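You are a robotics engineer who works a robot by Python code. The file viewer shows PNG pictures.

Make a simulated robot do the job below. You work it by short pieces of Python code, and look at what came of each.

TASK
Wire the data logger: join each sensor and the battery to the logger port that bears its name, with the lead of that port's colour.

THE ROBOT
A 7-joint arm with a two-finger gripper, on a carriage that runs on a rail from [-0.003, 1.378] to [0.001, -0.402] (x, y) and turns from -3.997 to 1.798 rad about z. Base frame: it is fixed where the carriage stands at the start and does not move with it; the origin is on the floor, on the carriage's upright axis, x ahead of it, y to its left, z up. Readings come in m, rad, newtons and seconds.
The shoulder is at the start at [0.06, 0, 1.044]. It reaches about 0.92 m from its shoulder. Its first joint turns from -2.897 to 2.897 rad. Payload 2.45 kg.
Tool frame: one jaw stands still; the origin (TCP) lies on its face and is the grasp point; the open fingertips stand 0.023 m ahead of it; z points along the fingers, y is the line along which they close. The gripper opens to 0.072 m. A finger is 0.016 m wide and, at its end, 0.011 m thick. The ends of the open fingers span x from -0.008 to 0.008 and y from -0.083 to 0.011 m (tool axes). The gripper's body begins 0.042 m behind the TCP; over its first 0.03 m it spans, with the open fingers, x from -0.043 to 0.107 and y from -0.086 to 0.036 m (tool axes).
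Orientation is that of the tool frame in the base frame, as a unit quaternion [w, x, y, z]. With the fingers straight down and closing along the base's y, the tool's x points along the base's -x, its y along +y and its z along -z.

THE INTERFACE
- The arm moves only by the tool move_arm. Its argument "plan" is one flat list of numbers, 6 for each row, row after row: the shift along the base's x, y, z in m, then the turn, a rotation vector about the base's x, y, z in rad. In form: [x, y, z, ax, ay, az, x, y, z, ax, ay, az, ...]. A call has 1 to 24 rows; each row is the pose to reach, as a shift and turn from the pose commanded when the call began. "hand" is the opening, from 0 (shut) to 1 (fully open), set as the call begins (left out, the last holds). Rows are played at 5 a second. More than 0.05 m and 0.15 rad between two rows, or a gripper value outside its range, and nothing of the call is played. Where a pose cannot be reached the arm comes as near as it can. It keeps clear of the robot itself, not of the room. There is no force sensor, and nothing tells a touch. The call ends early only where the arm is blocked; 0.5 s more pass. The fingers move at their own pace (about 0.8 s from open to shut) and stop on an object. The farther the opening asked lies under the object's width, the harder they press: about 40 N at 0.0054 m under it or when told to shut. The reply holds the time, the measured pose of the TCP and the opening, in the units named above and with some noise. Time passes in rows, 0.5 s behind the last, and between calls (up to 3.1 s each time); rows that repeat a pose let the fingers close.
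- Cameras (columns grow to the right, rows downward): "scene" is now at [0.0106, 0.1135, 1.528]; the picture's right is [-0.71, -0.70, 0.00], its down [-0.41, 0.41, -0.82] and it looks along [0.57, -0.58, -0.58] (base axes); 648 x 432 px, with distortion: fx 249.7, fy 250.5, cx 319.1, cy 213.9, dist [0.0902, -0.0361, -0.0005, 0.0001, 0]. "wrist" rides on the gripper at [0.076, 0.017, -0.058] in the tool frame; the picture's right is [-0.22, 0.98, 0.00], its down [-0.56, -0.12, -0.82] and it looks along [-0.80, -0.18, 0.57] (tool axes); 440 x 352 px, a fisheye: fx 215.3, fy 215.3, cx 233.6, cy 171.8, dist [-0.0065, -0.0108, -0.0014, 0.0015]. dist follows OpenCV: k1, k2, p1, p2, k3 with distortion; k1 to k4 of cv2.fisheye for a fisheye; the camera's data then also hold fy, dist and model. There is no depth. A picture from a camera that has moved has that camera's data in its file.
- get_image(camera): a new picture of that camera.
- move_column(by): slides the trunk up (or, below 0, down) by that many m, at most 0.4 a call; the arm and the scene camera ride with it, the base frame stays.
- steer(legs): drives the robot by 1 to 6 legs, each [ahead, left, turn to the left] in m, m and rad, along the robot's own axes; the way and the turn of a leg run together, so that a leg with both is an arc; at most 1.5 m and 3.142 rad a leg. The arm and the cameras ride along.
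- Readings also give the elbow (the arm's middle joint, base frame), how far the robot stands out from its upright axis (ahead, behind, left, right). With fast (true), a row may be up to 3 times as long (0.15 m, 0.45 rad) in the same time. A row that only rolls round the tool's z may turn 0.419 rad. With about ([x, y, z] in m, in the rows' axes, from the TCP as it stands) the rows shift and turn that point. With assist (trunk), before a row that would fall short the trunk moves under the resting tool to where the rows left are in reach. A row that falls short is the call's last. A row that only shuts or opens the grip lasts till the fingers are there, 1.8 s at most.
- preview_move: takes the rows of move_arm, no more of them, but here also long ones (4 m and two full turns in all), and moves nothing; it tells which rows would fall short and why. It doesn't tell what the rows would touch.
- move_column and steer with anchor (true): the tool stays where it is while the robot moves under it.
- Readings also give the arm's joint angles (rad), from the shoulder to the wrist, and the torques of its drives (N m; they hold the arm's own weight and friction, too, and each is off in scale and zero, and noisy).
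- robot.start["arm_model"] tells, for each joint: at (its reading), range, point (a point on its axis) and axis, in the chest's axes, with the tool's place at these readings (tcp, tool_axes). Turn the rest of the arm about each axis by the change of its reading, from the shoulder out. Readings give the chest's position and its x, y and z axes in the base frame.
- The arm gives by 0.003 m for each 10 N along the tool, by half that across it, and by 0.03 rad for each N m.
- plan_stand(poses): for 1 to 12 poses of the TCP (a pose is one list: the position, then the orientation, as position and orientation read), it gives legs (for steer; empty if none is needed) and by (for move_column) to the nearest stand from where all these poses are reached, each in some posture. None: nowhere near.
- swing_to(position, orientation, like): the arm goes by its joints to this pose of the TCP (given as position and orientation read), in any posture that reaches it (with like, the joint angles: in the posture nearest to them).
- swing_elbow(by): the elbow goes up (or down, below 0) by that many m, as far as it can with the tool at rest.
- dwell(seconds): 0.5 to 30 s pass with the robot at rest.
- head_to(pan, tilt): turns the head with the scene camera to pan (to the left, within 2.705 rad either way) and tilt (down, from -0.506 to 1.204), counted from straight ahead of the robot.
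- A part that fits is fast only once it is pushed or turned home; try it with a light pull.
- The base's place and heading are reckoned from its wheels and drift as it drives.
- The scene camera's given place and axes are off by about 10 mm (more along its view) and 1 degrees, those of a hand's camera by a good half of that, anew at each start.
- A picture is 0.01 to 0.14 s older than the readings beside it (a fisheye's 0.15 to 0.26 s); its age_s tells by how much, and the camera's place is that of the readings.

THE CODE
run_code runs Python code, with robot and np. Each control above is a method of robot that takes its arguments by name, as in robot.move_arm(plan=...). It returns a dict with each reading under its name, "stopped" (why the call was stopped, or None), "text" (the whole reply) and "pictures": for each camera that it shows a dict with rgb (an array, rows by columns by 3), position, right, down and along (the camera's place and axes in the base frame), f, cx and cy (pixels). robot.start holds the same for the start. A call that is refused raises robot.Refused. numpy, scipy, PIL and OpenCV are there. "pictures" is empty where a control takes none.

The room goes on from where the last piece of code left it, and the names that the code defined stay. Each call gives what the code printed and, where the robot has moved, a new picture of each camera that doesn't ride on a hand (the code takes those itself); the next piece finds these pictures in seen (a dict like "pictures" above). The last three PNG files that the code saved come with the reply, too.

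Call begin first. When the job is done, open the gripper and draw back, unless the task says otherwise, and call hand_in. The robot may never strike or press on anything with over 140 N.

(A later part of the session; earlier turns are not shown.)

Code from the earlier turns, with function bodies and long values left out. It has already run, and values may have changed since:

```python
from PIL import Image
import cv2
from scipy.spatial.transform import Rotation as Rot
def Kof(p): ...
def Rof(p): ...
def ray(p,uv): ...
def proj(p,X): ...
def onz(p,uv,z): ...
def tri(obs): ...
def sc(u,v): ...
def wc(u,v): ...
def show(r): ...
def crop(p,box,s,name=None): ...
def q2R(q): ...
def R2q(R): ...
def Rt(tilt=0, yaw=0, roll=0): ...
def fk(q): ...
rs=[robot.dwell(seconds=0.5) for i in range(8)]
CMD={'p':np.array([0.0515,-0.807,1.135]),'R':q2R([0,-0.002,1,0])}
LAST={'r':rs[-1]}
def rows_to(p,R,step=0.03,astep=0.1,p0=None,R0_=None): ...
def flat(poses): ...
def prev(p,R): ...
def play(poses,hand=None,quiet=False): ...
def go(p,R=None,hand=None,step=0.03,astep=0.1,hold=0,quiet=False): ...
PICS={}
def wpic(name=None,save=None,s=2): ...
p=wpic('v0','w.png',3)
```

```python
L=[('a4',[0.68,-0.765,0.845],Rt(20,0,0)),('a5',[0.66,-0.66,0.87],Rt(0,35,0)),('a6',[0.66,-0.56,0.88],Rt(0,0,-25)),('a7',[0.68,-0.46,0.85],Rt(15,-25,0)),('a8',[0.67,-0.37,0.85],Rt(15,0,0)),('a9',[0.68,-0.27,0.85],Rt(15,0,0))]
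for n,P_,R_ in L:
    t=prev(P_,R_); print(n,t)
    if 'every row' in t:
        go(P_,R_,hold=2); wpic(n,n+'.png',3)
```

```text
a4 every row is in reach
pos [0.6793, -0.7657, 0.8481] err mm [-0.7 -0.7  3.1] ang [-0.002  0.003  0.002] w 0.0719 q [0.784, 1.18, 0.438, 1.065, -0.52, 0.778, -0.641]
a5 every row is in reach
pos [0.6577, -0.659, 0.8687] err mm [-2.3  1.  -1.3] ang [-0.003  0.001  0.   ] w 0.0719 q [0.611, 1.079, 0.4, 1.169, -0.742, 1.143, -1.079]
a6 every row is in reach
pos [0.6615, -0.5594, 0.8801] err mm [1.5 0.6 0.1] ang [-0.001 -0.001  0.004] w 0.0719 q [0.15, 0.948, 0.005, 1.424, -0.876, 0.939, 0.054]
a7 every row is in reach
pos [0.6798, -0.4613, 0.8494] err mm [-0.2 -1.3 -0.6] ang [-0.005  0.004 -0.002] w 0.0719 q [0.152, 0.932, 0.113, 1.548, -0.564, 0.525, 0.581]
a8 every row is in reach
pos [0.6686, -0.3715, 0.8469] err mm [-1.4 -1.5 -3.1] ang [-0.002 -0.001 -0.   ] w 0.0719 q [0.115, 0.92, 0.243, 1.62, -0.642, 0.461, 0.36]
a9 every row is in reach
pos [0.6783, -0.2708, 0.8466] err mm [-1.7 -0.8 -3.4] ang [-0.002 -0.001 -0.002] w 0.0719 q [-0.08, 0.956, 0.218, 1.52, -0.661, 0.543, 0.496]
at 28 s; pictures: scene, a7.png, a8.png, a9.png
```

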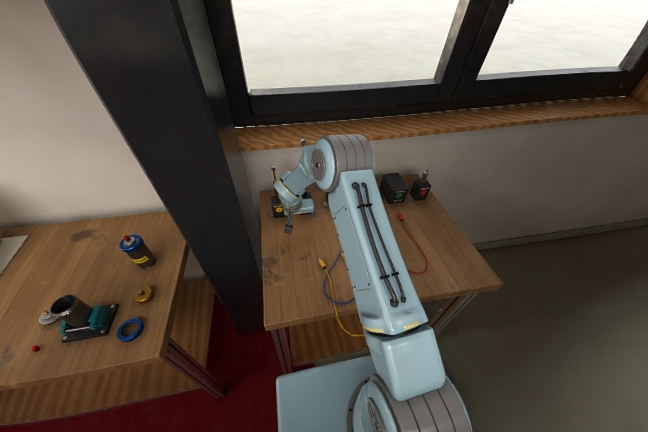

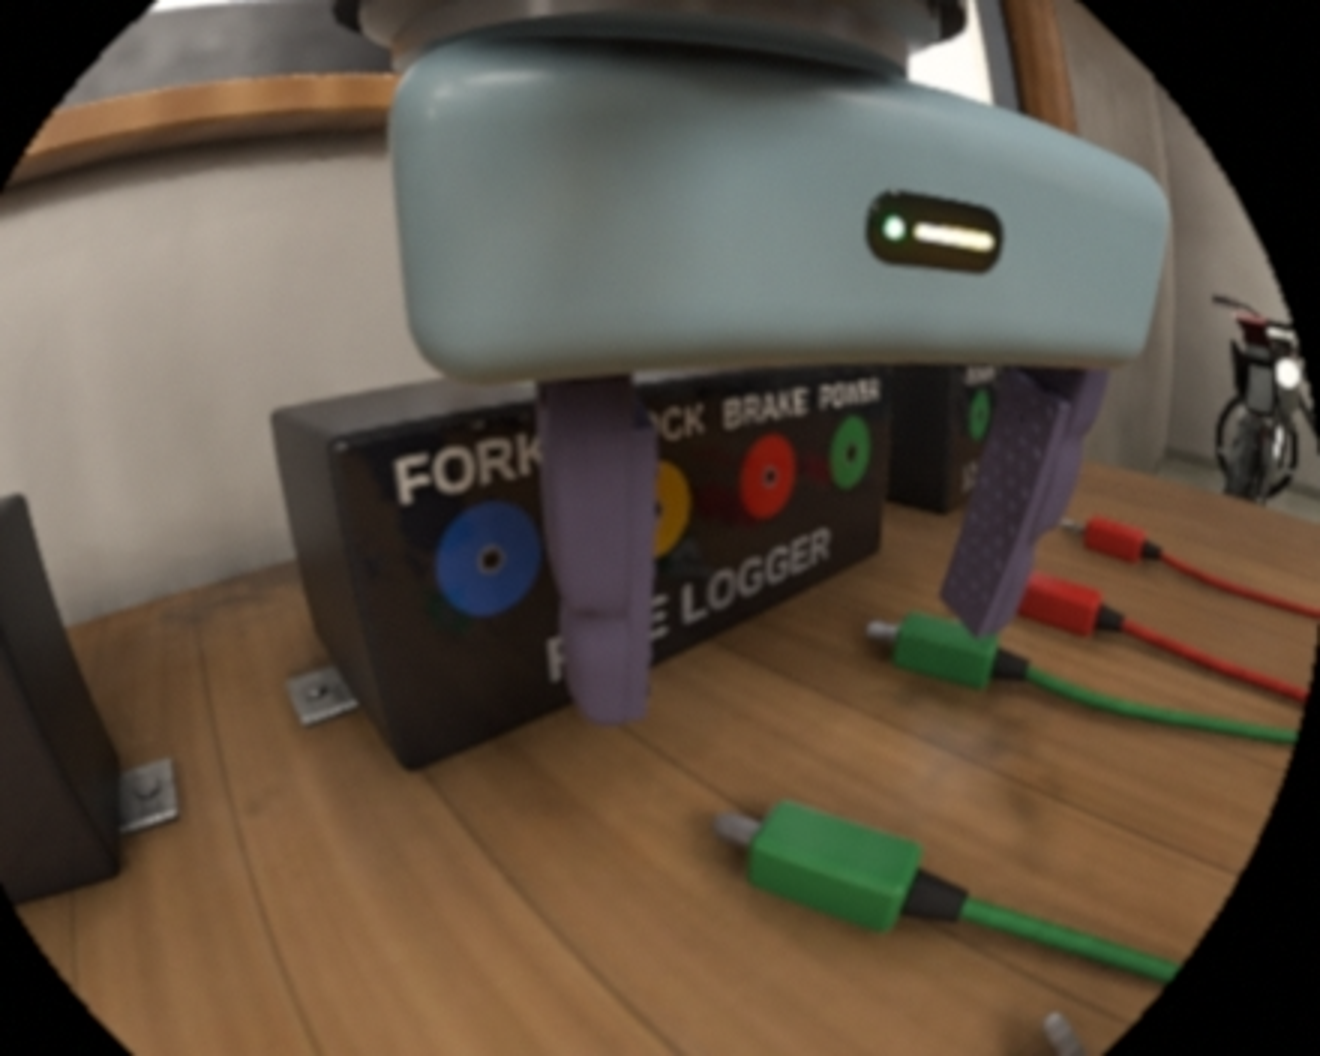

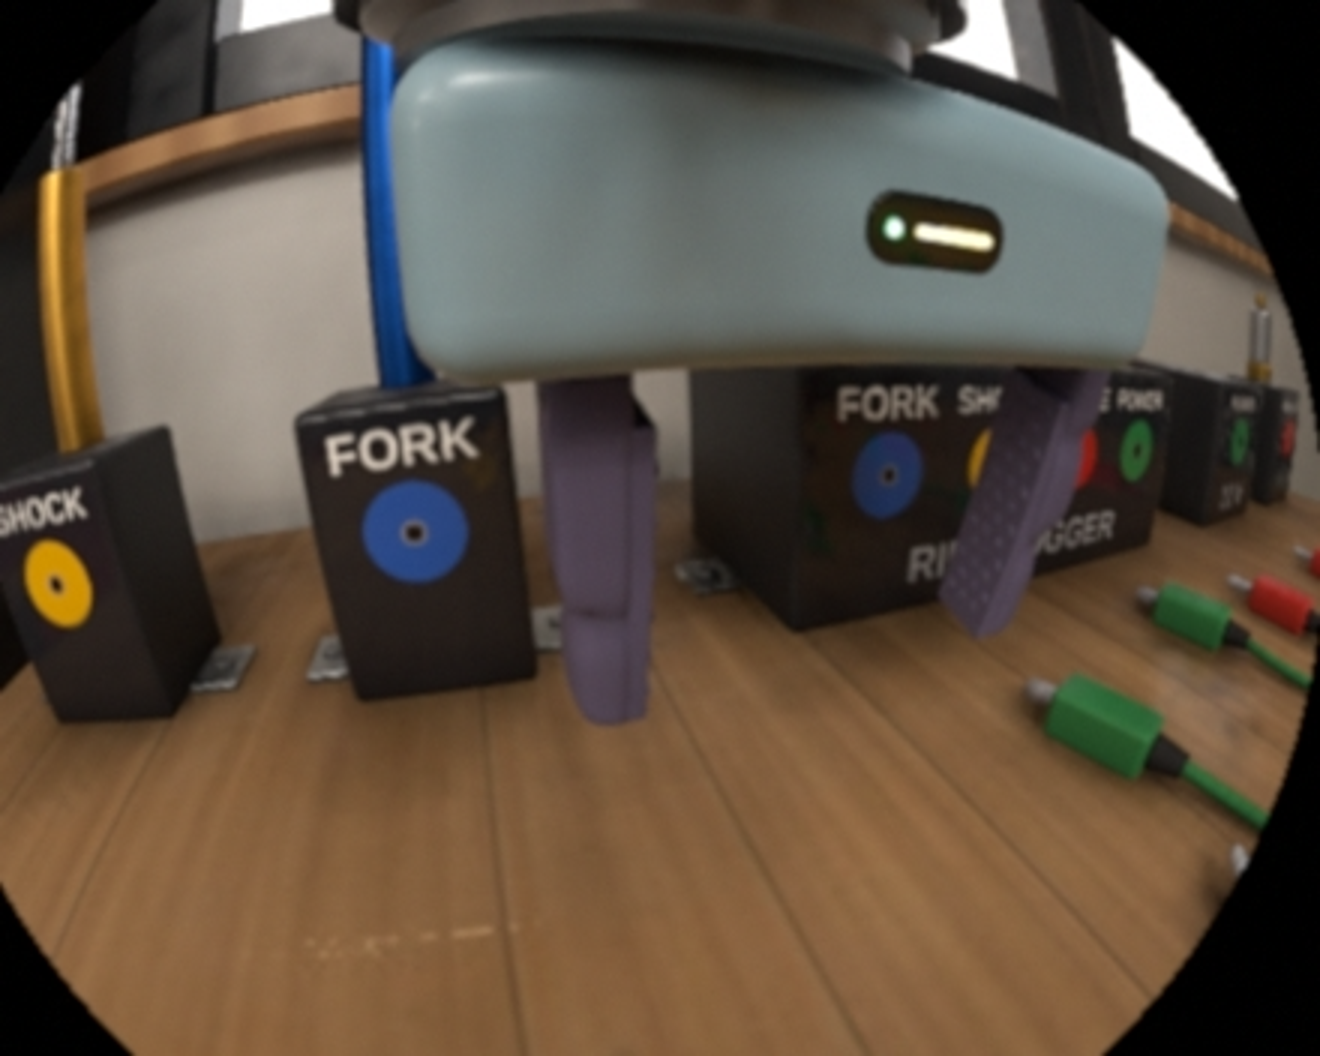

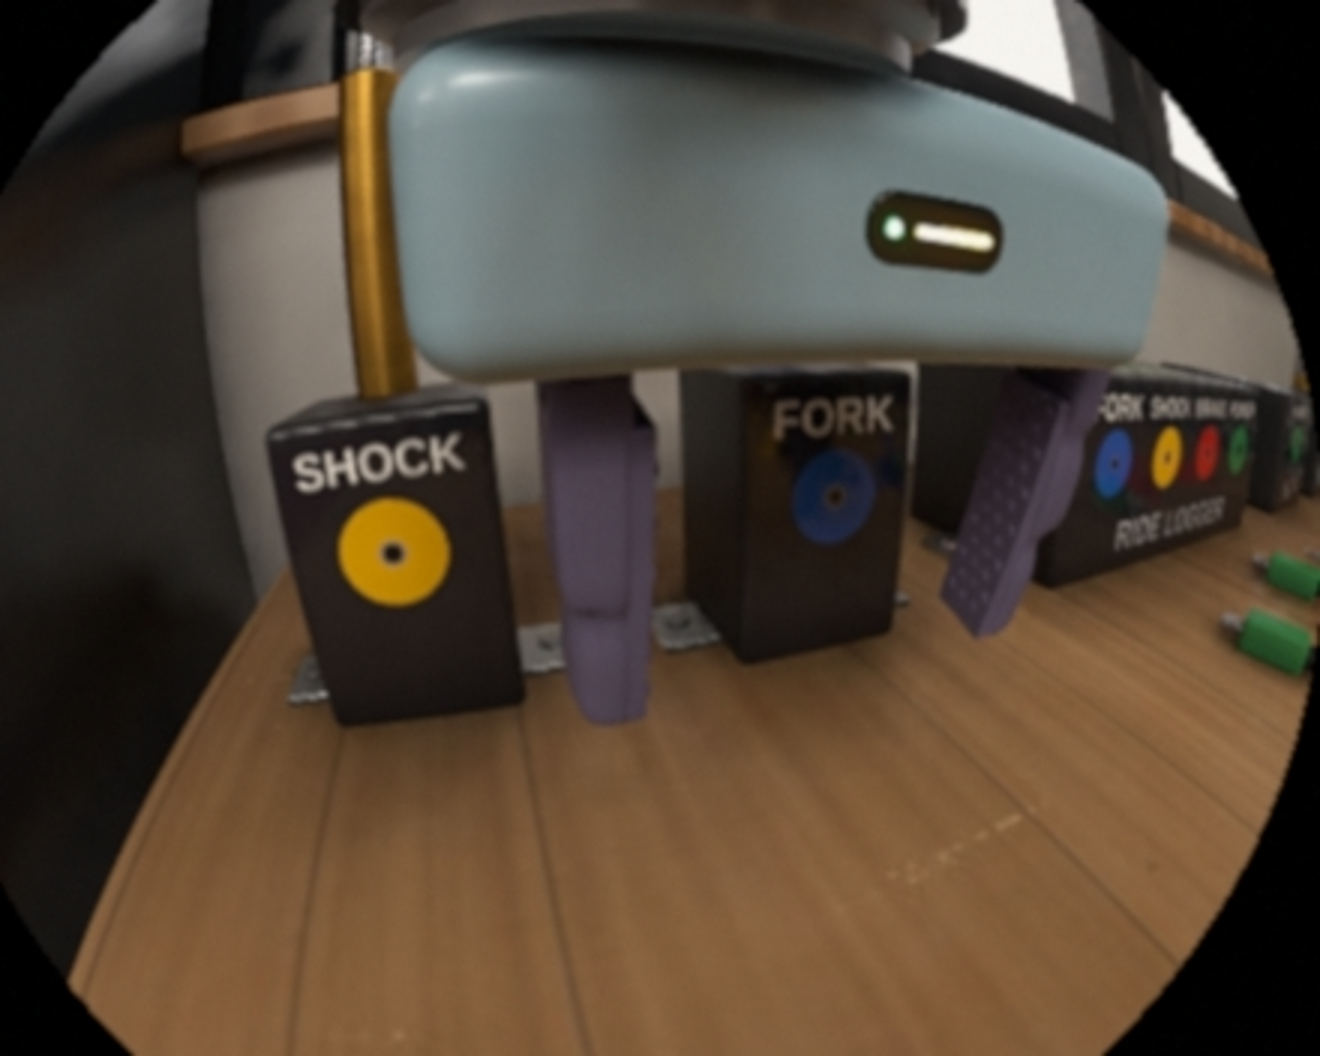

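```python
def raw(U,V,s=3): return (439-((U+.5)/s-.5),351-((V+.5)/s-.5))
man={'Ys':{'a9':(393,553),'a8':(56,583),'v0':(96,569)},
'Bs':{'a9':(835,496),'a8':(414,532),'a1':(19,562),'v0':(226,549)},
'Bl':{'a9':(1114,463),'a8':(888,474),'a7':(491,558),'a1':(395,501),'a2':(46,593),'v0':(421,522)},
'Yl':{'a9':(1166,457),'a2':(174,574),'v0':(497,512)},
'Rl':{'a9':(1208,455),'a7':(770,476),'a1':(739,461),'a2':(341,551),'a3':(10,600)},
'Gl':{'a8':(1137,451),'a7':(851,453),'a1':(877,449),'a2':(535,523),'a3':(107,584)},
'Gs':{'a1':(1114,433),'a3':(530,525),'v0':(827,473),'a8':(1240,441)},
'Rs':{'a2':(1151,452),'a3':(885,482),'v0':(947,463),'a1':(1211,430)}}
SOCK={}
for k,v in man.items():
    X,e=tri([(PICS[n],raw(*uv)) for n,uv in v.items()]); SOCK[k]=X; print(k,X,e)
# nominal mount
ms=[];mr=[]
for n,p in PICS.items():
    R=q2R(p['r_orientation']); ms.append(R.T@(p['position']-np.array(p['r_position']))); mr.append(R.T@Rof(p))
ms=np.array(ms);print(ms.mean(0),ms.std(0))
MP0=ms.mean(0); MR0=Rot.from_matrix(np.array(mr)).mean().as_matrix(); print(MR0)
for n,p in PICS.items():
    a,b,c=fk(p['r_joint angles'])
    Rz=Rot.from_euler('z',0.005).as_matrix()
    print(n,(np.array(p['r_position'])-p['cmd_p'])*1000,(Rz@a+np.array([0.0008,-0.397,1.0445])-p['cmd_p'])*1000,p['r_chest position'])
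im=Image.new('RGB',(1320,1056))
for i,n in enumerate(['a4','a5','a6']):
    im.paste(Image.fromarray(PICS[n]['rgb'][::-1,::-1]).resize((660,528),Image.BICUBIC),((i%2)*660,(i//2)*528))
im.save('m.png')
```

```text
Ys [ 0.7154 -0.2318  0.8405] [0.0012, 0.0028, 0.003]
Bs [ 0.7192 -0.3336  0.8393] [0.0018, 0.0019, 0.0008, 0.0031]
Bl [ 0.7215 -0.4574  0.8388] [0.0026, 0.0017, 0.0022, 0.0013, 0.0006, 0.0033]
Yl [ 0.7235 -0.5002  0.8376] [0.0026, 0.0003, 0.0025]
Rl [ 0.7218 -0.546   0.8386] [0.0031, 0.0016, 0.0012, 0.0003, 0.0018]
Gl [ 0.722  -0.5898  0.8389] [0.0029, 0.0013, 0.0011, 0.0002, 0.0013]
Gs [ 0.7241 -0.7129  0.8385] [0.002, 0.0011, 0.002, 0.003]
Rs [ 0.7232 -0.8166  0.8382] [0.0009, 0.001, 0.0018, 0.0006]
[ 0.076   0.0168 -0.0584] [0.001  0.0007 0.001 ]
[[-0.2169 -0.5595 -0.8   ]
 [ 0.9762 -0.1247 -0.1775]
 [-0.0005 -0.8194  0.5732]]
v0 [ 1.2 -0.2 -4.2] [ 1.062   0.3497 -3.5717] [0.0007, -0.397, 1.0451]
a1 [-1.  -1.5 -0.8] [-0.3262 -0.5474  0.7741] [0.0004, -0.3971, 1.0452]
a2 [-2.7  1.   1.2] [-3.6889  0.3661  1.4497] [0.0005, -0.397, 1.0451]
a3 [-2.2 -3.1  0.1] [-1.7765 -2.9187 -0.1364] [0.0006, -0.3969, 1.0452]
a4 [-0.7 -0.7  3.1] [-0.6307 -1.3611  1.8123] [0.0005, -0.3969, 1.0452]
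a5 [-2.3  1.  -1.3] [-1.8067  1.0554 -0.0879] [0.0005, -0.3971, 1.0452]
a6 [1.5 0.6 0.1] [ 0.3267  0.5248 -0.471 ] [0.0005, -0.397, 1.0455]
a7 [-0.2 -1.3 -0.6] [-0.4867 -1.6918 -0.0121] [0.0005, -0.3971, 1.0455]
a8 [-1.4 -1.5 -3.1] [-1.2641 -0.5188 -2.5491] [0.0006, -0.3971, 1.0455]
a9 [-1.7 -0.8 -3.4] [-1.6901 -0.1948 -2.3929] [0.0009, -0.3966, 1.0454]
at 28 s; pictures: m.png
```

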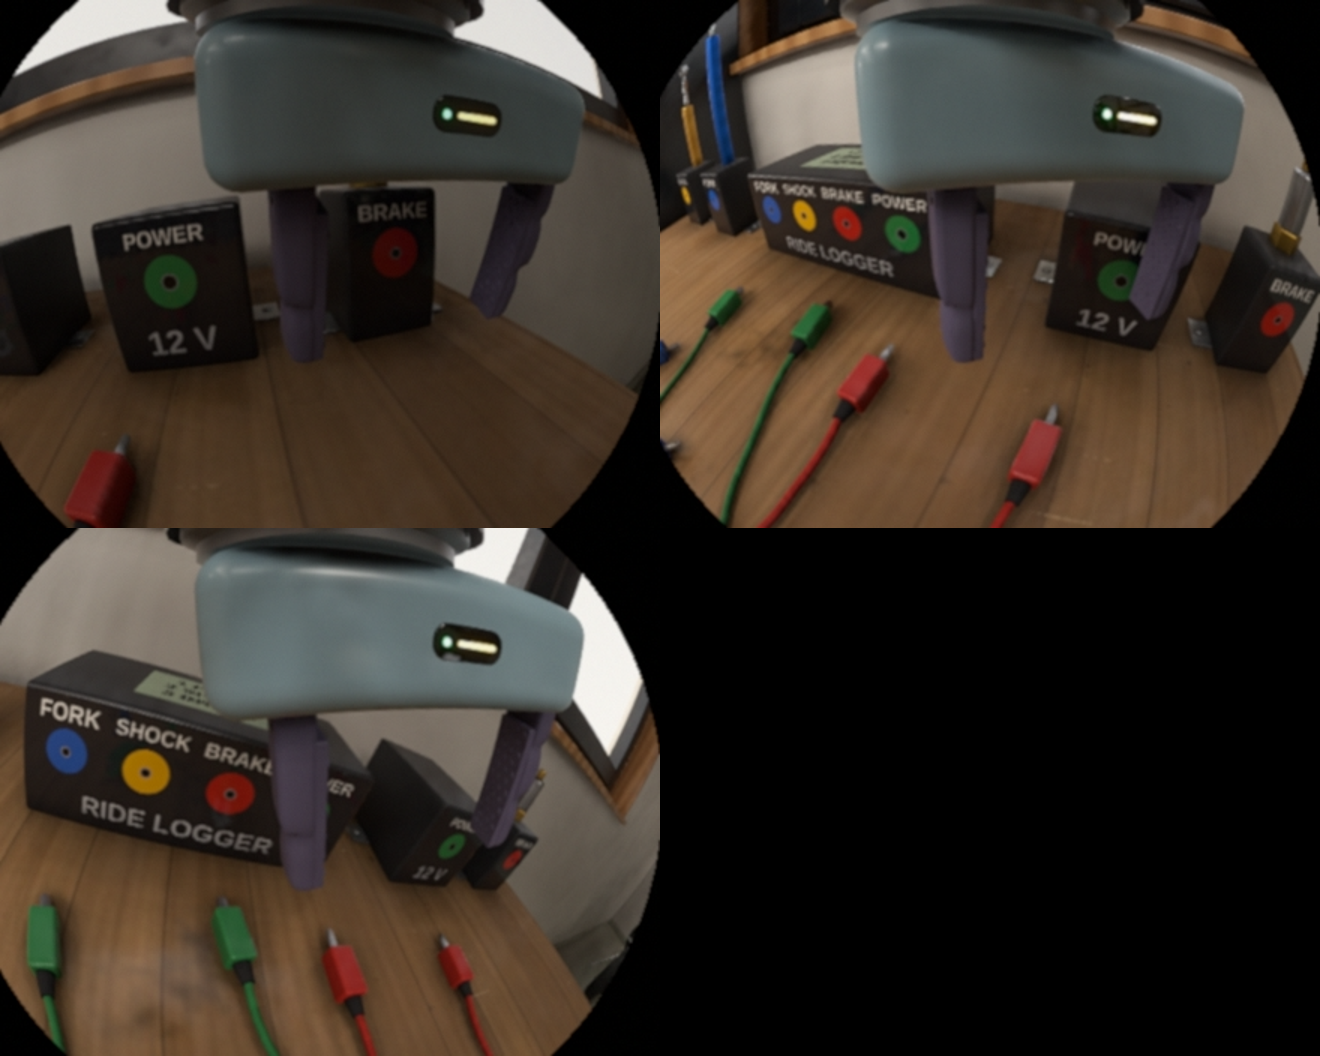

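```python
from scipy.optimize import least_squares
from scipy.ndimage import map_coordinates, gaussian_filter
MOUNT={'p':MP0.copy(),'R':MR0.copy()}
KD=np.array([-0.0065,-0.0108,-0.0014,0.0015])
INTR={'f':215.3,'cx':233.6,'cy':171.8}
def cam(tp,tR,mount=None):
    m=mount or MOUNT
    R=tR@m['R']
    return {'position':tp+tR@m['p'],'right':R[:,0],'down':R[:,1],'along':R[:,2],'f':INTR['f'],'fy':INTR['f'],'cx':INTR['cx'],'cy':INTR['cy'],'dist':KD,'model':'fisheye'}
def bearing(uv):
    uv=np.atleast_2d(uv);x=(uv[:,0]-INTR['cx'])/INTR['f'];y=(uv[:,1]-INTR['cy'])/INTR['f'];td=np.hypot(x,y);th=td.copy();k=KD
    for i in range(12): th=td/(1+k[0]*th**2+k[1]*th**4+k[2]*th**6+k[3]*th**8)
    s=np.sin(th)/np.maximum(td,1e-9); return np.stack([x*s,y*s,np.cos(th)],1)
def sample(img,uv):
    return np.stack([map_coordinates(img[...,c].astype(float),[uv[:,1],uv[:,0]],order=1,mode='constant') for c in range(3)],1)
def polymask(polys):
    m=np.zeros((1056,1320),np.uint8)
    for pl in polys: cv2.fillPoly(m,[np.array(pl,np.int32)],1)
    m=cv2.resize(m,(440,352),interpolation=cv2.INTER_AREA)[::-1,::-1]
    return cv2.dilate(m.copy(),np.ones((5,5),np.uint8))>0
BODY=[(330,0),(970,0),(920,75),(1170,180),(1150,365),(470,388),(410,340),(388,90)]
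FIX=[(535,370),(640,370),(660,420),(655,720),(590,728),(560,660)]
MOV=[(1010,365),(1112,365),(1095,440),(1010,630),(980,640),(940,600)]
gv,gu=np.mgrid[0:352,0:440]
OUT=np.hypot(gu-233.6,gv-171.8)>228
MASK_OPEN=polymask([BODY,FIX,MOV])|OUT
MASK_FIX=polymask([BODY,FIX])|OUT
def score(c,col):
    r,g,b=c[...,0],c[...,1],c[...,2]
    return {'R':r-(g+b)/2,'G':g-(r+b)/2,'B':b-(r+g)/2,'Y':(r+g)/2-b}[col]
def disc_edges(img,c,X,col,mask=MASK_OPEN,r0=0.0125,it=3):
    X=X.copy(); ang=np.arange(48)*2*np.pi/48; rr=np.arange(0.006,0.019,0.0001)
    for _ in range(it):
        pts=[]
        for a in ang:
            P=X+np.outer(rr,[0,np.cos(a),np.sin(a)]); uv=proj(c,P)
            if uv.min()<1 or uv[:,0].max()>438 or uv[:,1].max()>350: continue
            if mask[np.round(uv[:,1]).astype(int),np.round(uv[:,0]).astype(int)][15:105].any(): continue
            s=score(sample(img,uv),col); hi=np.percentile(s,85); lo=np.percentile(s,12)
            if hi-lo<12: continue
            t=(hi+lo)/2; idx=np.where((s[:-1]>=t)&(s[1:]<t))[0]
            if len(idx)==0: continue
            i=idx[0]; f=(s[i]-t)/(s[i]-s[i+1]); pts.append(P[i]+f*(P[i+1]-P[i]))
        if len(pts)<12: return None
        pts=np.array(pts)
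        f=lambda x: np.hypot(pts[:,1]-x[0],pts[:,2]-x[1])-x[2]
        o=least_squares(lambda x:np.r_[f(x),0.3*(x[2]-r0)],[X[1],X[2],r0],loss='soft_l1',f_scale=0.0003)
        X[1:]=o.x[:2]
    ok=np.abs(f(o.x))<0.0008
    return dict(X=X,r=o.x[2],uv=proj(c,pts[ok]),rms=np.std(f(o.x)[ok]),n=ok.sum())
OBS={}
for n,p in PICS.items():
    c=cam(p['cmd_p'],p['cmd_R'])
    for k,X in SOCK.items():
        if np.linalg.norm(X-c['position'])>0.42: continue
        d=disc_edges(p['rgb'],c,X,k[0])
        if d and d['n']>=18: OBS[n,k]=d; print(n,k,d['X'],round(d['r']*1000,2),round(d['rms']*1000,2),d['n'])
```

```text
v0 Bs [ 0.7192 -0.334   0.8417] 12.48 0.18 48
v0 Bl [ 0.7215 -0.4581  0.8406] 12.54 0.15 48
v0 Yl [ 0.7235 -0.5024  0.8394] 12.51 0.08 48
a1 Bs [ 0.7192 -0.336   0.8406] 12.28 0.13 30
a1 Bl [ 0.7215 -0.4583  0.8395] 12.26 0.08 48
a1 Rl [ 0.7218 -0.5464  0.8393] 12.16 0.1 48
a1 Gl [ 0.722  -0.5906  0.8394] 12.21 0.13 48
a1 Gs [ 0.7241 -0.7181  0.8384] 12.17 0.23 31
a1 Rs [ 0.7232 -0.8188  0.8396] 12.7 0.35 38
a2 Bl [ 0.7215 -0.4622  0.8388] 12.04 0.14 39
a2 Yl [ 0.7235 -0.5041  0.8381] 12.04 0.06 48
a2 Rl [ 0.7218 -0.5481  0.8391] 11.86 0.06 48
a2 Gl [ 0.722  -0.5908  0.8393] 11.81 0.07 25
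a2 Gs [ 0.7241 -0.7123  0.8391] 11.9 0.06 19
a2 Rs [ 0.7232 -0.8122  0.8401] 12.05 0.49 48
a3 Rl [ 0.7218 -0.545   0.8394] 12.05 0.15 27
a3 Gl [ 0.722  -0.5884  0.8395] 12.11 0.16 48
a3 Gs [ 0.7241 -0.7107  0.8395] 12.09 0.1 27
a3 Rs [ 0.7232 -0.8139  0.8406] 11.91 0.08 48
a4 Gs [ 0.7241 -0.7119  0.8382] 12.13 0.07 48
a4 Rs [ 0.7232 -0.8156  0.8389] 11.92 0.06 48
a5 Bs [ 0.7192 -0.3391  0.8405] 12.97 0.45 38
a5 Bl [ 0.7215 -0.4621  0.8401] 12.57 0.41 45
a5 Yl [ 0.7235 -0.5035  0.8391] 12.28 0.31 48
a5 Rl [ 0.7218 -0.5496  0.8404] 12.04 0.2 48
a5 Gl [ 0.722  -0.5929  0.8406] 11.96 0.16 48
a5 Gs [ 0.7241 -0.7142  0.84  ] 11.93 0.11 31
a5 Rs [ 0.7232 -0.8158  0.8412] 11.77 0.08 48
a6 Bl [ 0.7215 -0.46    0.8397] 12.46 0.08 48
a6 Yl [ 0.7235 -0.5043  0.8384] 12.49 0.04 48
a6 Rl [ 0.7218 -0.549   0.8395] 12.39 0.07 48
a6 Gs [ 0.7241 -0.721   0.8383] 12.55 0.37 48
a6 Rs [ 0.7232 -0.8229  0.8394] 12.52 0.41 39
a7 Bl [ 0.7215 -0.4577  0.8387] 12.26 0.09 38
a7 Rl [ 0.7218 -0.545   0.8386] 12.02 0.1 48
a7 Gl [ 0.722  -0.5886  0.8387] 12.1 0.27 48
a7 Gs [ 0.7241 -0.7107  0.8384] 12.0 0.39 30
a8 Ys [ 0.7154 -0.2342  0.8434] 11.71 0.16 48
a8 Bs [ 0.7192 -0.3339  0.8426] 11.9 0.04 48
a8 Bl [ 0.7215 -0.4552  0.8424] 11.91 0.13 48
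a8 Gl [ 0.722  -0.5832  0.8427] 12.31 0.45 48
a8 Gs [ 0.7241 -0.7082  0.8422] 12.83 0.39 30
a9 Ys [ 0.7154 -0.2307  0.8432] 11.37 0.03 48
a9 Bs [ 0.7192 -0.3307  0.8422] 11.64 0.25 48
a9 Bl [ 0.7215 -0.4508  0.842 ] 11.99 0.22 40
a9 Yl [ 0.7235 -0.4961  0.8416] 12.31 0.41 40
a9 Rl [ 0.7218 -0.5373  0.842 ] 12.54 0.38 26
at 28 s; pictures: none, as the robot has not moved
```

```python
KEYS=list(SOCK.keys())
def BA(names,sc=0.0015,sr=0.0015,sa=0.003,free_intr=False,verbose=True,PTS=None,eqz=True):
    PTS=PTS or {}
    pk=list(PTS.keys())
    obs=[(names.index(n),KEYS.index(k),d['uv'],bearing(d['uv'])) for (n,k),d in OBS.items() if n in names]
    N=len(names)
    x0=np.r_[np.zeros(6),np.array([SOCK[k] for k in KEYS]).ravel(),0.012,0,np.zeros(6*N),np.array([PTS[k]['X'] for k in pk]).ravel()]
    rp=[np.array(PICS[n]['r_position']) for n in names]; rR=[q2R(PICS[n]['r_orientation']) for n in names]
    pobs=[(names.index(n),j,bearing(np.array(uv))[0]) for j,k in enumerate(pk) for n,uv in PTS[k]['o'].items() if n in names]
    def unpack(x):
        m={'p':MP0+x[:3],'R':Rot.from_rotvec(x[3:6]).as_matrix()@MR0}
        S=x[6:30].reshape(8,3); D=x[32:32+6*N].reshape(N,6)
        T=[(PICS[n]['cmd_p']+D[i,:3],Rot.from_rotvec(D[i,3:]).as_matrix()@PICS[n]['cmd_R']) for i,n in enumerate(names)]
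        return m,S,x[30],x[31],D,T,x[32+6*N:].reshape(-1,3)
    def res(x):
        m,S,rad,yaw,D,T,PX=unpack(x); out=[]
        C=[(tp+tR@m['p'],tR@m['R']) for tp,tR in T]
        nrm=np.array([np.cos(yaw),np.sin(yaw),0])
        for i,k,uv,b in obs:
            o,R=C[i]; d=b@R.T; t=((S[k]-o)@nrm)/(d@nrm); P=o+d*t[:,None]
            e=(np.linalg.norm(P-S[k],axis=1)-rad)/t*215*np.abs(d@nrm)**0.5
            out.append(e/0.6)
        for i,j,b in pobs:
            o,R=C[i]; v=(PX[j]-o)@R; v/=np.linalg.norm(v); out.append((v-b)*215/0.5)
        for i in range(N):
            out+= [D[i,:3]/sc,(T[i][0]-rp[i])/sr,D[i,3:]/(sa*1.5),Rot.from_matrix(T[i][1]@rR[i].T).as_rotvec()/sa]
        out+=[x[:3]/0.006,x[3:6]/0.012]
        return np.concatenate(out)
    o=least_squares(res,x0,loss='soft_l1',x_scale=0.001,f_scale=2)
    m,S,rad,yaw,D,T,PX=unpack(o.x)
    cov=np.linalg.inv(o.jac.T@o.jac); sd=np.sqrt(np.diag(cov))
    if verbose:
        print('cost',o.cost,len(o.fun),'mount d',o.x[:3]*1000,np.degrees(o.x[3:6]),'sd',sd[:3]*1000,np.degrees(sd[3:6]),'rad',rad,'yaw',yaw)
        for k,s_,d_ in zip(KEYS,S,sd[6:30].reshape(8,3)): print(k,s_,d_*1000)
        for i,n in enumerate(names): print(n,'true-cmd',np.round(D[i,:3]*1000,1),'true-read',np.round((T[i][0]-rp[i])*1000,1),np.round(D[i,3:],4),np.round(Rot.from_matrix(T[i][1]@rR[i].T).as_rotvec(),4))
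    return dict(m=m,S=dict(zip(KEYS,S)),rad=rad,yaw=yaw,T=dict(zip(names,T)),P=dict(zip(pk,PX)))
B=BA(list(PICS.keys()))
```

```text
cost 138.09741630883417 2111 mount d [-1.8382  4.0876 -6.9513] [-0.032  -0.2048  0.424 ] sd [1.5304 1.5051 2.0527] [0.1487 0.14   0.1438] rad 0.012212618197265684 yaw -0.009078963204999485
Ys [ 0.7222 -0.2263  0.8468] [1.659  1.6613 2.1915]
Bs [ 0.7225 -0.3312  0.8468] [1.5365 1.533  2.1042]
Bl [ 0.7235 -0.455   0.8465] [1.4234 1.4674 2.0493]
Yl [ 0.7239 -0.4988  0.8463] [1.4033 1.4615 2.0402]
Rl [ 0.7235 -0.5429  0.8465] [1.3876 1.4558 2.0354]
Gl [ 0.7234 -0.5868  0.8466] [1.3866 1.4542 2.0373]
Gs [ 0.7235 -0.7101  0.8466] [1.4356 1.4931 2.0687]
Rs [ 0.7249 -0.8157  0.846 ] [1.5374 1.6089 2.1351]
v0 true-cmd [ 1.4  0.7 -3.5] true-read [0.2 0.9 0.7] [-0.0016 -0.0001  0.0043] [-0.0016 -0.0001  0.0003]
a1 true-cmd [-0.1 -0.2 -0.3] true-read [0.9 1.3 0.5] [0.0005 0.0011 0.007 ] [ 0.0005 -0.0009  0.003 ]
a2 true-cmd [-2.4  0.8  1. ] true-read [ 0.3 -0.2 -0.2] [0.0018 0.0017 0.0031] [-0.     -0.0006  0.001 ]
a3 true-cmd [-1.5 -2.4 -0.3] true-read [ 0.7  0.7 -0.4] [ 0.0014  0.0037 -0.0005] [-0.0004 -0.0005 -0.0026]
a4 true-cmd [-0.8 -1.6  0.8] true-read [-0.1 -0.9 -2.3] [0.0012 0.0026 0.0006] [ 0.0035 -0.0007 -0.001 ]
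a5 true-cmd [-1.1  1.3  0.1] true-read [1.2 0.3 1.4] [-0.0042  0.     -0.0032] [-0.0017 -0.0013 -0.0036]
a6 true-cmd [ 1.2 -0.2  0.4] true-read [-0.3 -0.8  0.3] [-0.0016 -0.0013  0.0017] [-0.0003 -0.0002 -0.0026]
a7 true-cmd [ 1.  -0.2  0.1] true-read [1.2 1.1 0.7] [-0.0044  0.0023 -0.007 ] [ 0.0002 -0.0016 -0.0055]
a8 true-cmd [-0.5 -1.  -2.5] true-read [0.9 0.5 0.6] [-0.0009 -0.0009  0.0006] [0.001  0.0002 0.0009]
a9 true-cmd [-2.2 -0.7 -1.1] true-read [-0.5  0.1  2.3] [ 0.0004 -0.0012  0.0054] [ 0.0021 -0.0001  0.0076]
at 28 s; pictures: none, as the robot has not moved
```

```python
from PIL import ImageDraw
def view(img,box=None,s=6,pts=None,lines=None,name=None,gain=1.0):
    # box in rotated 1x coords
    im=np.clip(img[::-1,::-1].astype(float)*gain,0,255).astype(np.uint8)
    x0,y0,x1,y1=box or (0,0,440,352)
    I=Image.fromarray(im[y0:y1,x0:x1]).resize(((x1-x0)*s,(y1-y0)*s),Image.BICUBIC); d=ImageDraw.Draw(I)
    T=lambda uv:(((439-uv[0])-x0+.5)*s-.5,((351-uv[1])-y0+.5)*s-.5)
    for uvs,col in pts or []:
        for uv in np.atleast_2d(uvs):
            a,b=T(uv); d.ellipse([a-2,b-2,a+2,b+2],fill=col)
    for uvs,col in lines or []:
        d.line([T(uv) for uv in uvs],fill=col,width=1)
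    if name: I.save(name)
    return I
def fingerlines(c,w):
    L=[]
    for y0,y1 in ((0,0.011),(-w,-w-0.011)):
        L.append(proj(c,[[.008,y0,.023],[.008,y1,.023],[-.008,y1,.023],[-.008,y0,.023],[.008,y0,.023]]))
        for x in(.008,-.008): L.append(proj(c,[[x,y0,z] for z in np.linspace(-0.03,0.023,8)]))
    return L
c0=cam(np.zeros(3),np.eye(3),{'p':MP0,'R':MR0}); c1=cam(np.zeros(3),np.eye(3),B['m'])
view(PICS['v0']['rgb'],(170,110,390,260),6,lines=[(l,'yellow') for l in fingerlines(c0,0.072)]+[(l,'cyan') for l in fingerlines(c1,0.072)],name='f.png',gain=1.5)
```

```text
at 28 s; pictures: f.png
```

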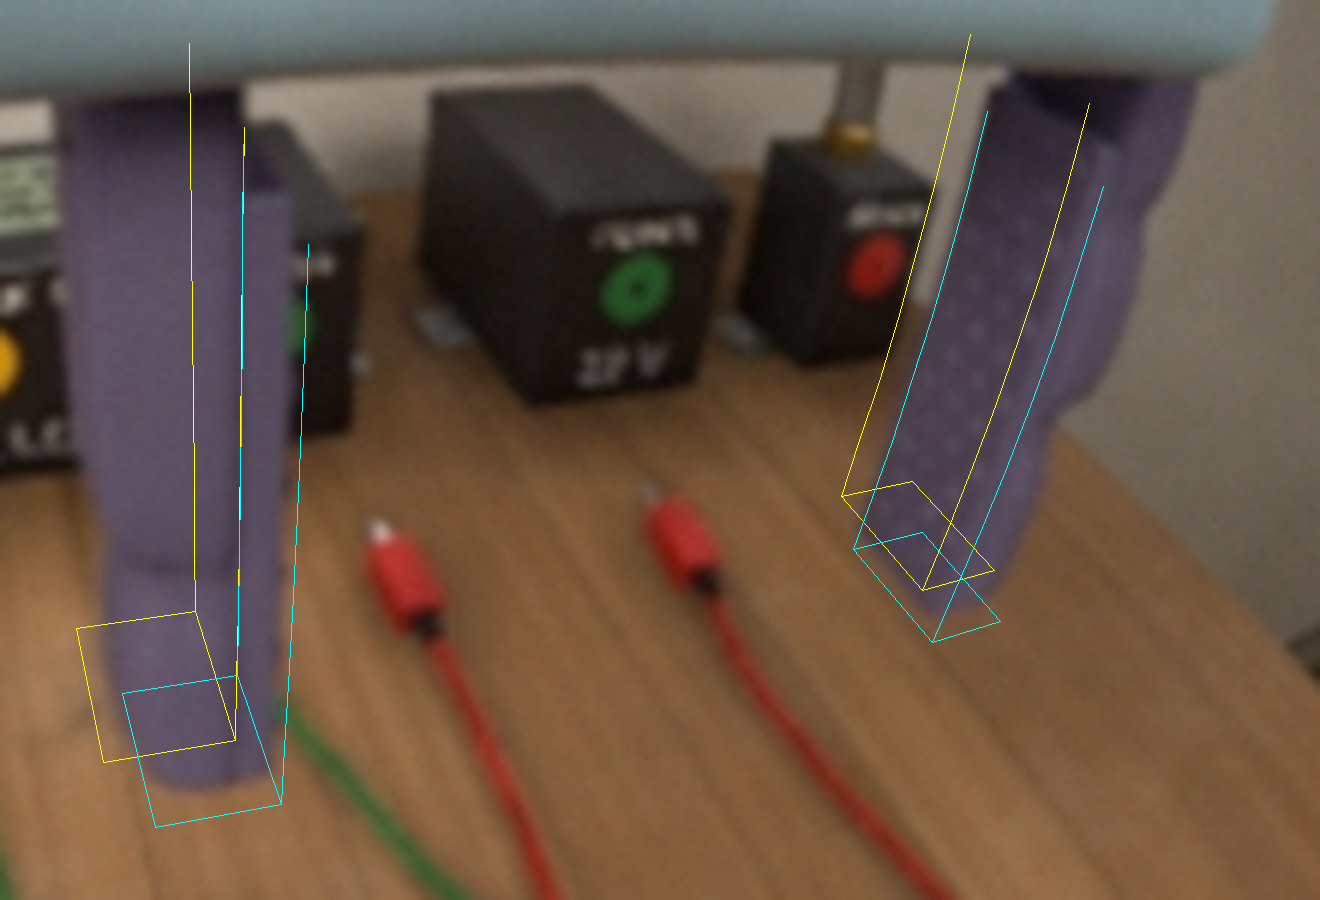

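```python
L=[('b1',[0.66,-0.30,0.90],Rt(-10,20,0)),('b2',[0.60,-0.42,0.88],Rt(-20,0,15)),('b3',[0.52,-0.40,0.86],Rt(0,20,0)),('b4',[0.56,-0.50,0.86],Rt(15,-20,0)),('b5',[0.65,-0.53,0.87],Rt(30,0,0)),('b6',[0.64,-0.62,0.88],Rt(-15,0,20)),('b7',[0.64,-0.70,0.86],Rt(5,-35,0))]
for n,P_,R_ in L:
    t=prev(P_,R_); print(n,t)
    if 'every row' in t:
        go(P_,R_,hold=2); wpic(n)
def montage(names,name='m.png'):
    im=Image.new('RGB',(1320,528*((len(names)+1)//2)))
    for i,n in enumerate(names):
        if n in PICS: im.paste(Image.fromarray(PICS[n]['rgb'][::-1,::-1]).resize((660,528),Image.BICUBIC),((i%2)*660,(i//2)*528))
    im.save(name)
montage(['b1','b2','b3','b4'],'m1.png');montage(['b5','b6','b7'],'m2.png')
```

```text
b1 every row is in reach
pos [0.658, -0.3012, 0.9008] err mm [-2.  -1.2  0.8] ang [ 0.003 -0.003  0.004] w 0.0719 q [0.031, 0.997, 0.377, 1.257, -0.749, 1.332, -0.318]
b2 every row is in reach
pos [0.5981, -0.4198, 0.8804] err mm [-1.9  0.2  0.4] ang [ 0.003 -0.002 -0.   ] w 0.0719 q [0.379, 0.993, 0.456, 1.433, -0.543, 1.358, -0.38]
b3 every row is in reach
pos [0.5193, -0.4016, 0.8586] err mm [-0.7 -1.6 -1.4] ang [-0.     0.002  0.001] w 0.0719 q [0.258, 0.747, 0.326, 2.018, -0.651, 0.531, -0.026]
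b4 every row is in reach
pos [0.5585, -0.5003, 0.8569] err mm [-1.5 -0.3 -3.1] ang [0.001 0.001 0.   ] w 0.0719 q [0.216, 0.742, 0.026, 2.004, -0.417, 0.173, 0.473]
b5 every row is in reach
pos [0.6483, -0.531, 0.8686] err mm [-1.7 -1.  -1.4] ang [-0.    -0.002  0.   ] w 0.0719 q [0.412, 0.838, 0.204, 1.808, -0.567, 0.0, 0.258]
b6 every row is in reach
pos [0.6386, -0.6187, 0.8797] err mm [-1.4  1.3 -0.3] ang [-0.001 -0.005 -0.004] w 0.0719 q [0.637, 1.204, 0.532, 0.946, -0.794, 1.73, -0.815]
b7 every row is in reach
pos [0.6383, -0.6996, 0.86] err mm [-1.7  0.4  0. ] ang [ 0.001  0.001 -0.004] w 0.0719 q [0.674, 1.051, 0.365, 1.26, -0.705, 0.96, 0.168]
at 41 s; pictures: scene, m1.png, m2.png
```

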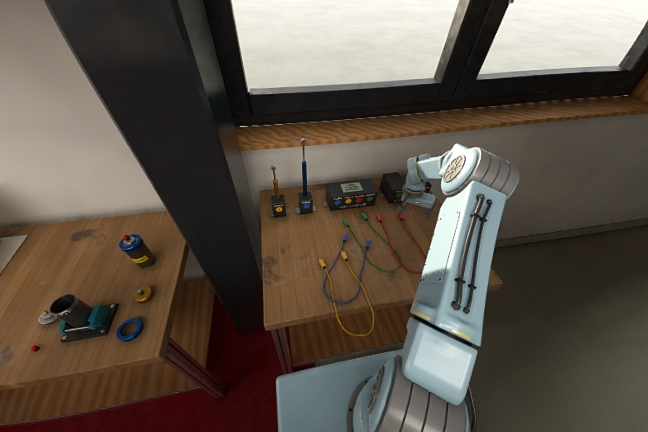

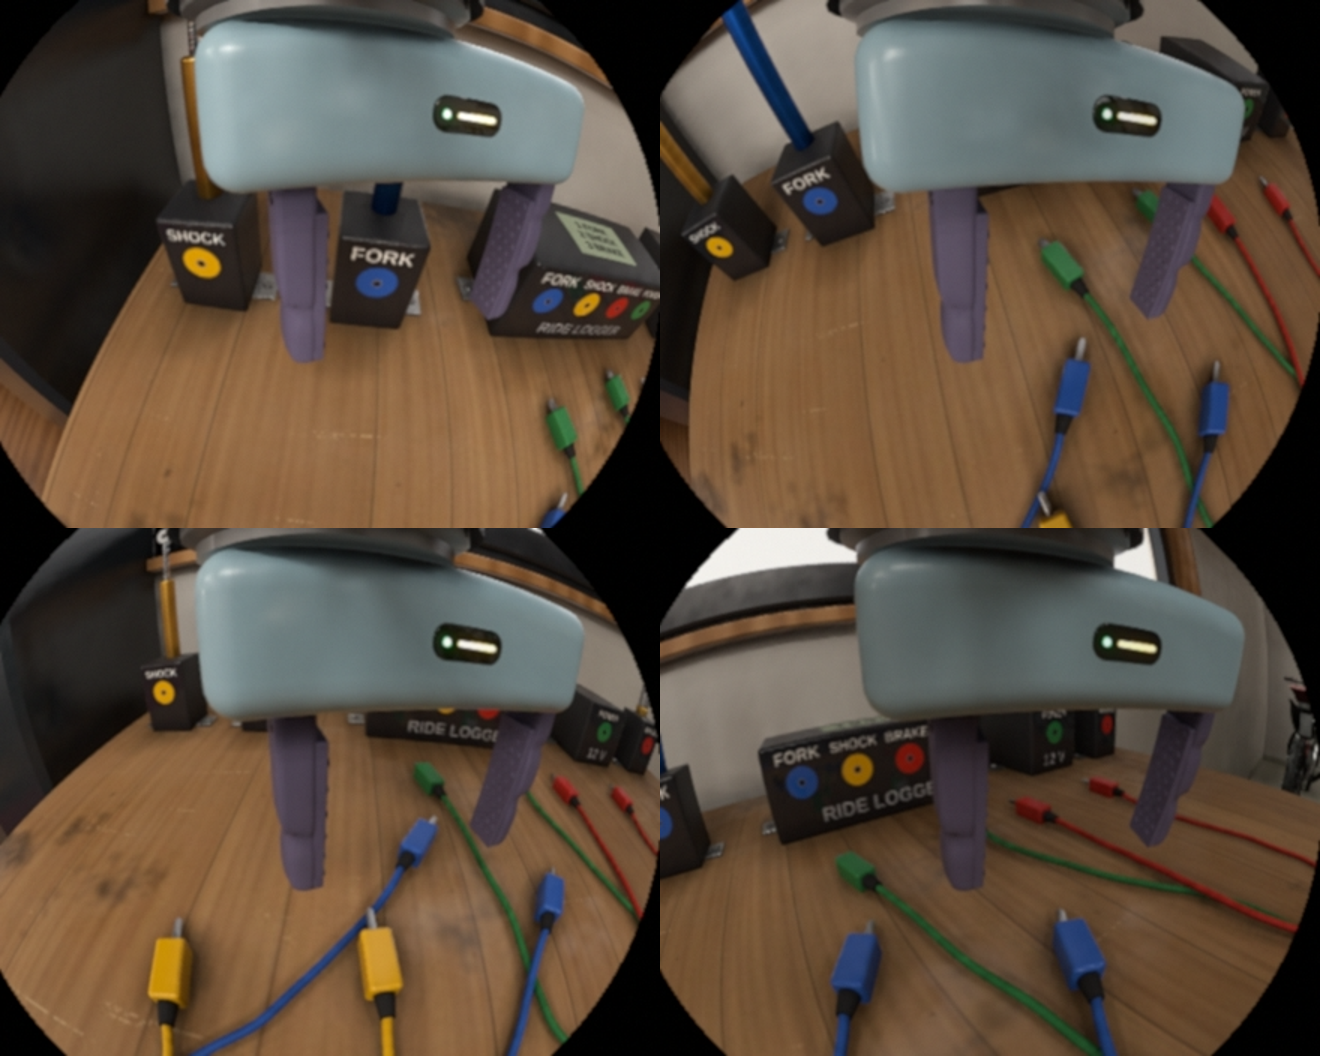

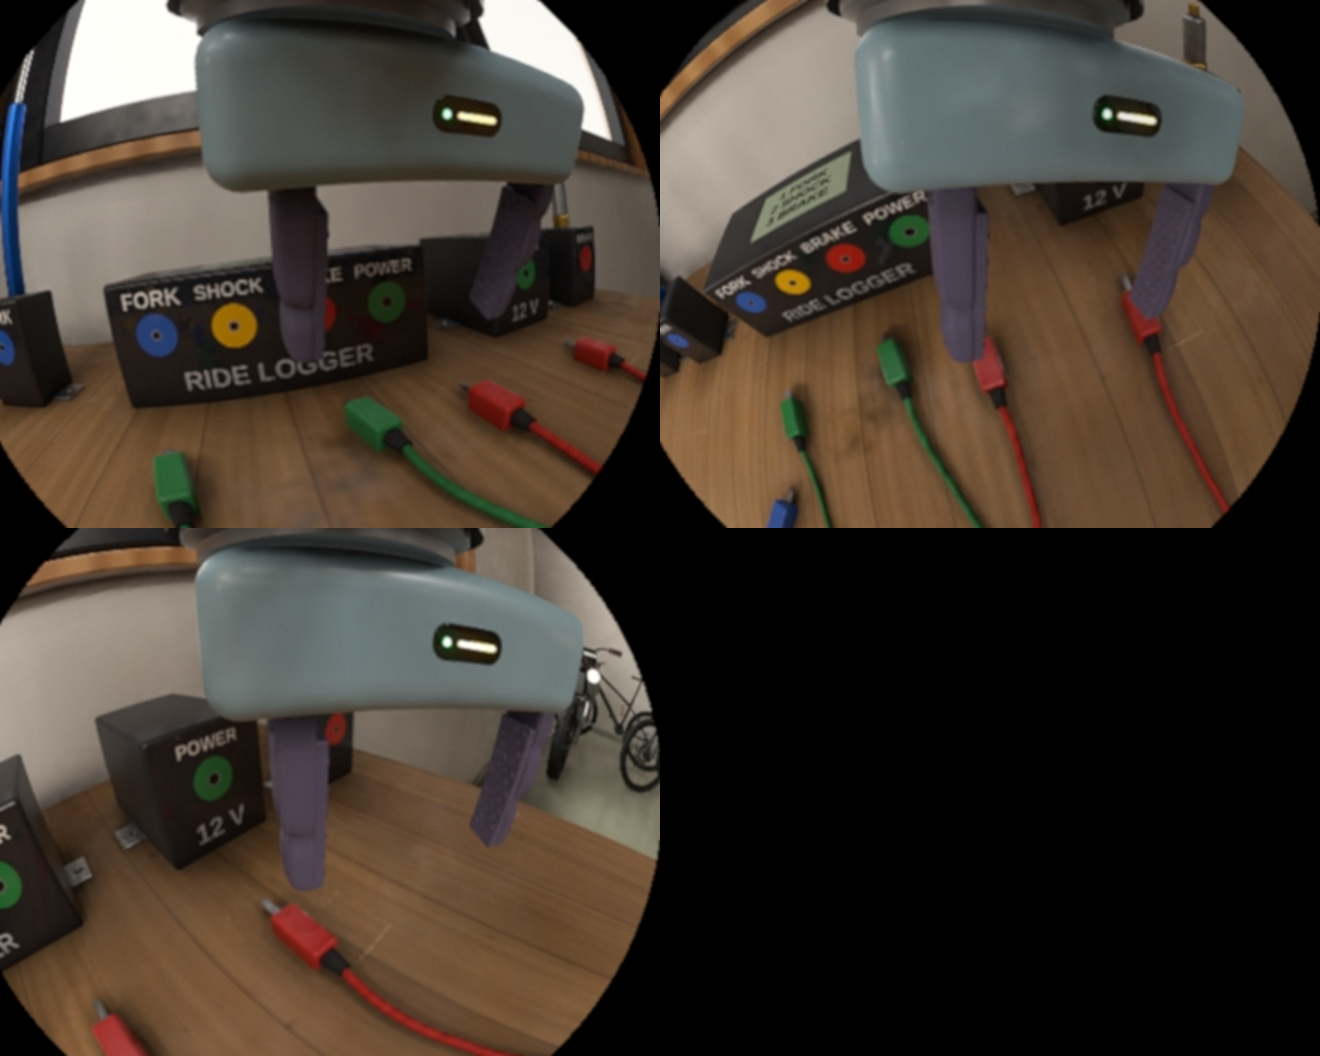

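```python
MOUNT.update(B['m']); SOCK.update(B['S'])
def pose_of(n):
    if n in B['T']: return B['T'][n]
    p=PICS[n]; return np.array(p['r_position']),q2R(p['r_orientation'])
OBS={}
for n,p in PICS.items():
    c=cam(*pose_of(n))
    for k,X in SOCK.items():
        if np.linalg.norm(X-c['position'])>0.36: continue
        d=disc_edges(p['rgb'],c,X,k[0],r0=0.0122)
        if d and d['n']>=18 and d['rms']<0.0003: OBS[n,k]=d
print(len(OBS))
B=BA(list(PICS.keys()),sc=0.002,sr=0.0008,sa=0.002)
```

```text
55
cost 105.90449769138685 2545 mount d [ 0.1968  4.7934 -6.194 ] [ 0.092  -0.3215  0.4389] sd [0.6292 0.7165 0.84  ] [0.0825 0.0982 0.0789] rad 0.012188276941872555 yaw 0.00445361475140731
Ys [ 0.7204 -0.2255  0.845 ] [0.7994 0.8704 0.9121]
Bs [ 0.7206 -0.3305  0.8452] [0.7078 0.7706 0.8583]
Bl [ 0.721  -0.4542  0.8454] [0.6521 0.7241 0.8202]
Yl [ 0.7212 -0.4982  0.8453] [0.6445 0.724  0.8171]
Rl [ 0.7213 -0.5421  0.8454] [0.6354 0.726  0.8176]
Gl [ 0.7214 -0.5862  0.8455] [0.6383 0.722  0.8236]
Gs [ 0.7211 -0.71    0.8459] [0.708  0.7516 0.8597]
Rs [ 0.7216 -0.815   0.846 ] [0.8425 0.8799 0.9278]
v0 true-cmd [ 1.  -0.2 -3.7] true-read [-0.2  0.   0.5] [-0.     -0.      0.0028] [-0.     -0.     -0.0012]
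a1 true-cmd [-0.3  0.2 -1.1] true-read [ 0.7  1.7 -0.3] [-0.0003  0.0014  0.0057] [-0.0003 -0.0006  0.0017]
a2 true-cmd [-3.7  1.1  1.2] true-read [-1.   0.1 -0. ] [0.0009 0.0017 0.0011] [-0.0009 -0.0005 -0.0011]
a3 true-cmd [-2.3 -2.9 -0.1] true-read [-0.1  0.2 -0.2] [0.0018 0.0034 0.0015] [ 0.     -0.0009 -0.0007]
a4 true-cmd [-1.3 -2.   1.3] true-read [-0.6 -1.3 -1.8] [-0.0007  0.0027  0.0008] [ 0.0016 -0.0006 -0.0008]
a5 true-cmd [-2.   1.7  0. ] true-read [0.3 0.7 1.3] [-0.0036  0.0008 -0.0004] [-0.0011 -0.0006 -0.0008]
a6 true-cmd [0.8 0.2 0. ] true-read [-0.7 -0.4 -0.1] [-0.0011 -0.0007  0.0032] [ 0.0001  0.0004 -0.0011]
a7 true-cmd [-0.1 -0.9 -0.1] true-read [0.1 0.4 0.5] [-0.0029  0.0026 -0.0014] [ 0.0017 -0.0014  0.0001]
a8 true-cmd [-0.9 -0.7 -3. ] true-read [0.5 0.8 0.1] [-0.0009 -0.0007  0.0001] [0.0011 0.0004 0.0003]
a9 true-cmd [-2.2 -0.2 -1.8] true-read [-0.5  0.6  1.6] [-0.0013 -0.0009  0.0003] [0.0004 0.0001 0.0026]
b1 true-cmd [-1.3 -1.2 -0.4] true-read [ 0.7  0.  -1.2] [ 0.0036 -0.0029  0.0005] [ 0.0004  0.0003 -0.0033]
b2 true-cmd [-1.7 -0.6 -0.1] true-read [ 0.2 -0.8 -0.5] [-0.0005 -0.0015  0.0011] [-0.0036  0.0007  0.0012]
b3 true-cmd [-0.1 -1.8 -1.2] true-read [ 0.6 -0.2  0.2] [-0.0002  0.0013 -0.0005] [ 0.0001 -0.0007 -0.0011]
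b4 true-cmd [-0.8 -0.9 -2. ] true-read [ 0.7 -0.6  1.1] [ 0.0026 -0.0001 -0.0004] [ 0.0012 -0.0008 -0.0007]
b5 true-cmd [-0.6 -1.7 -1.8] true-read [ 1.1 -0.7 -0.4] [-0.0004 -0.0014 -0.0002] [-0.0004  0.0008 -0.0002]
b6 true-cmd [-0.8  1.8  0.6] true-read [0.6 0.5 0.9] [-0.0004 -0.0044 -0.0026] [0.0005 0.0001 0.0015]
b7 true-cmd [-1.3  0.6  0.1] true-read [0.4 0.2 0.1] [ 0.0006  0.0005 -0.0024] [-0.0001 -0.0004  0.0012]
at 41 s; pictures: none, as the robot has not moved
```

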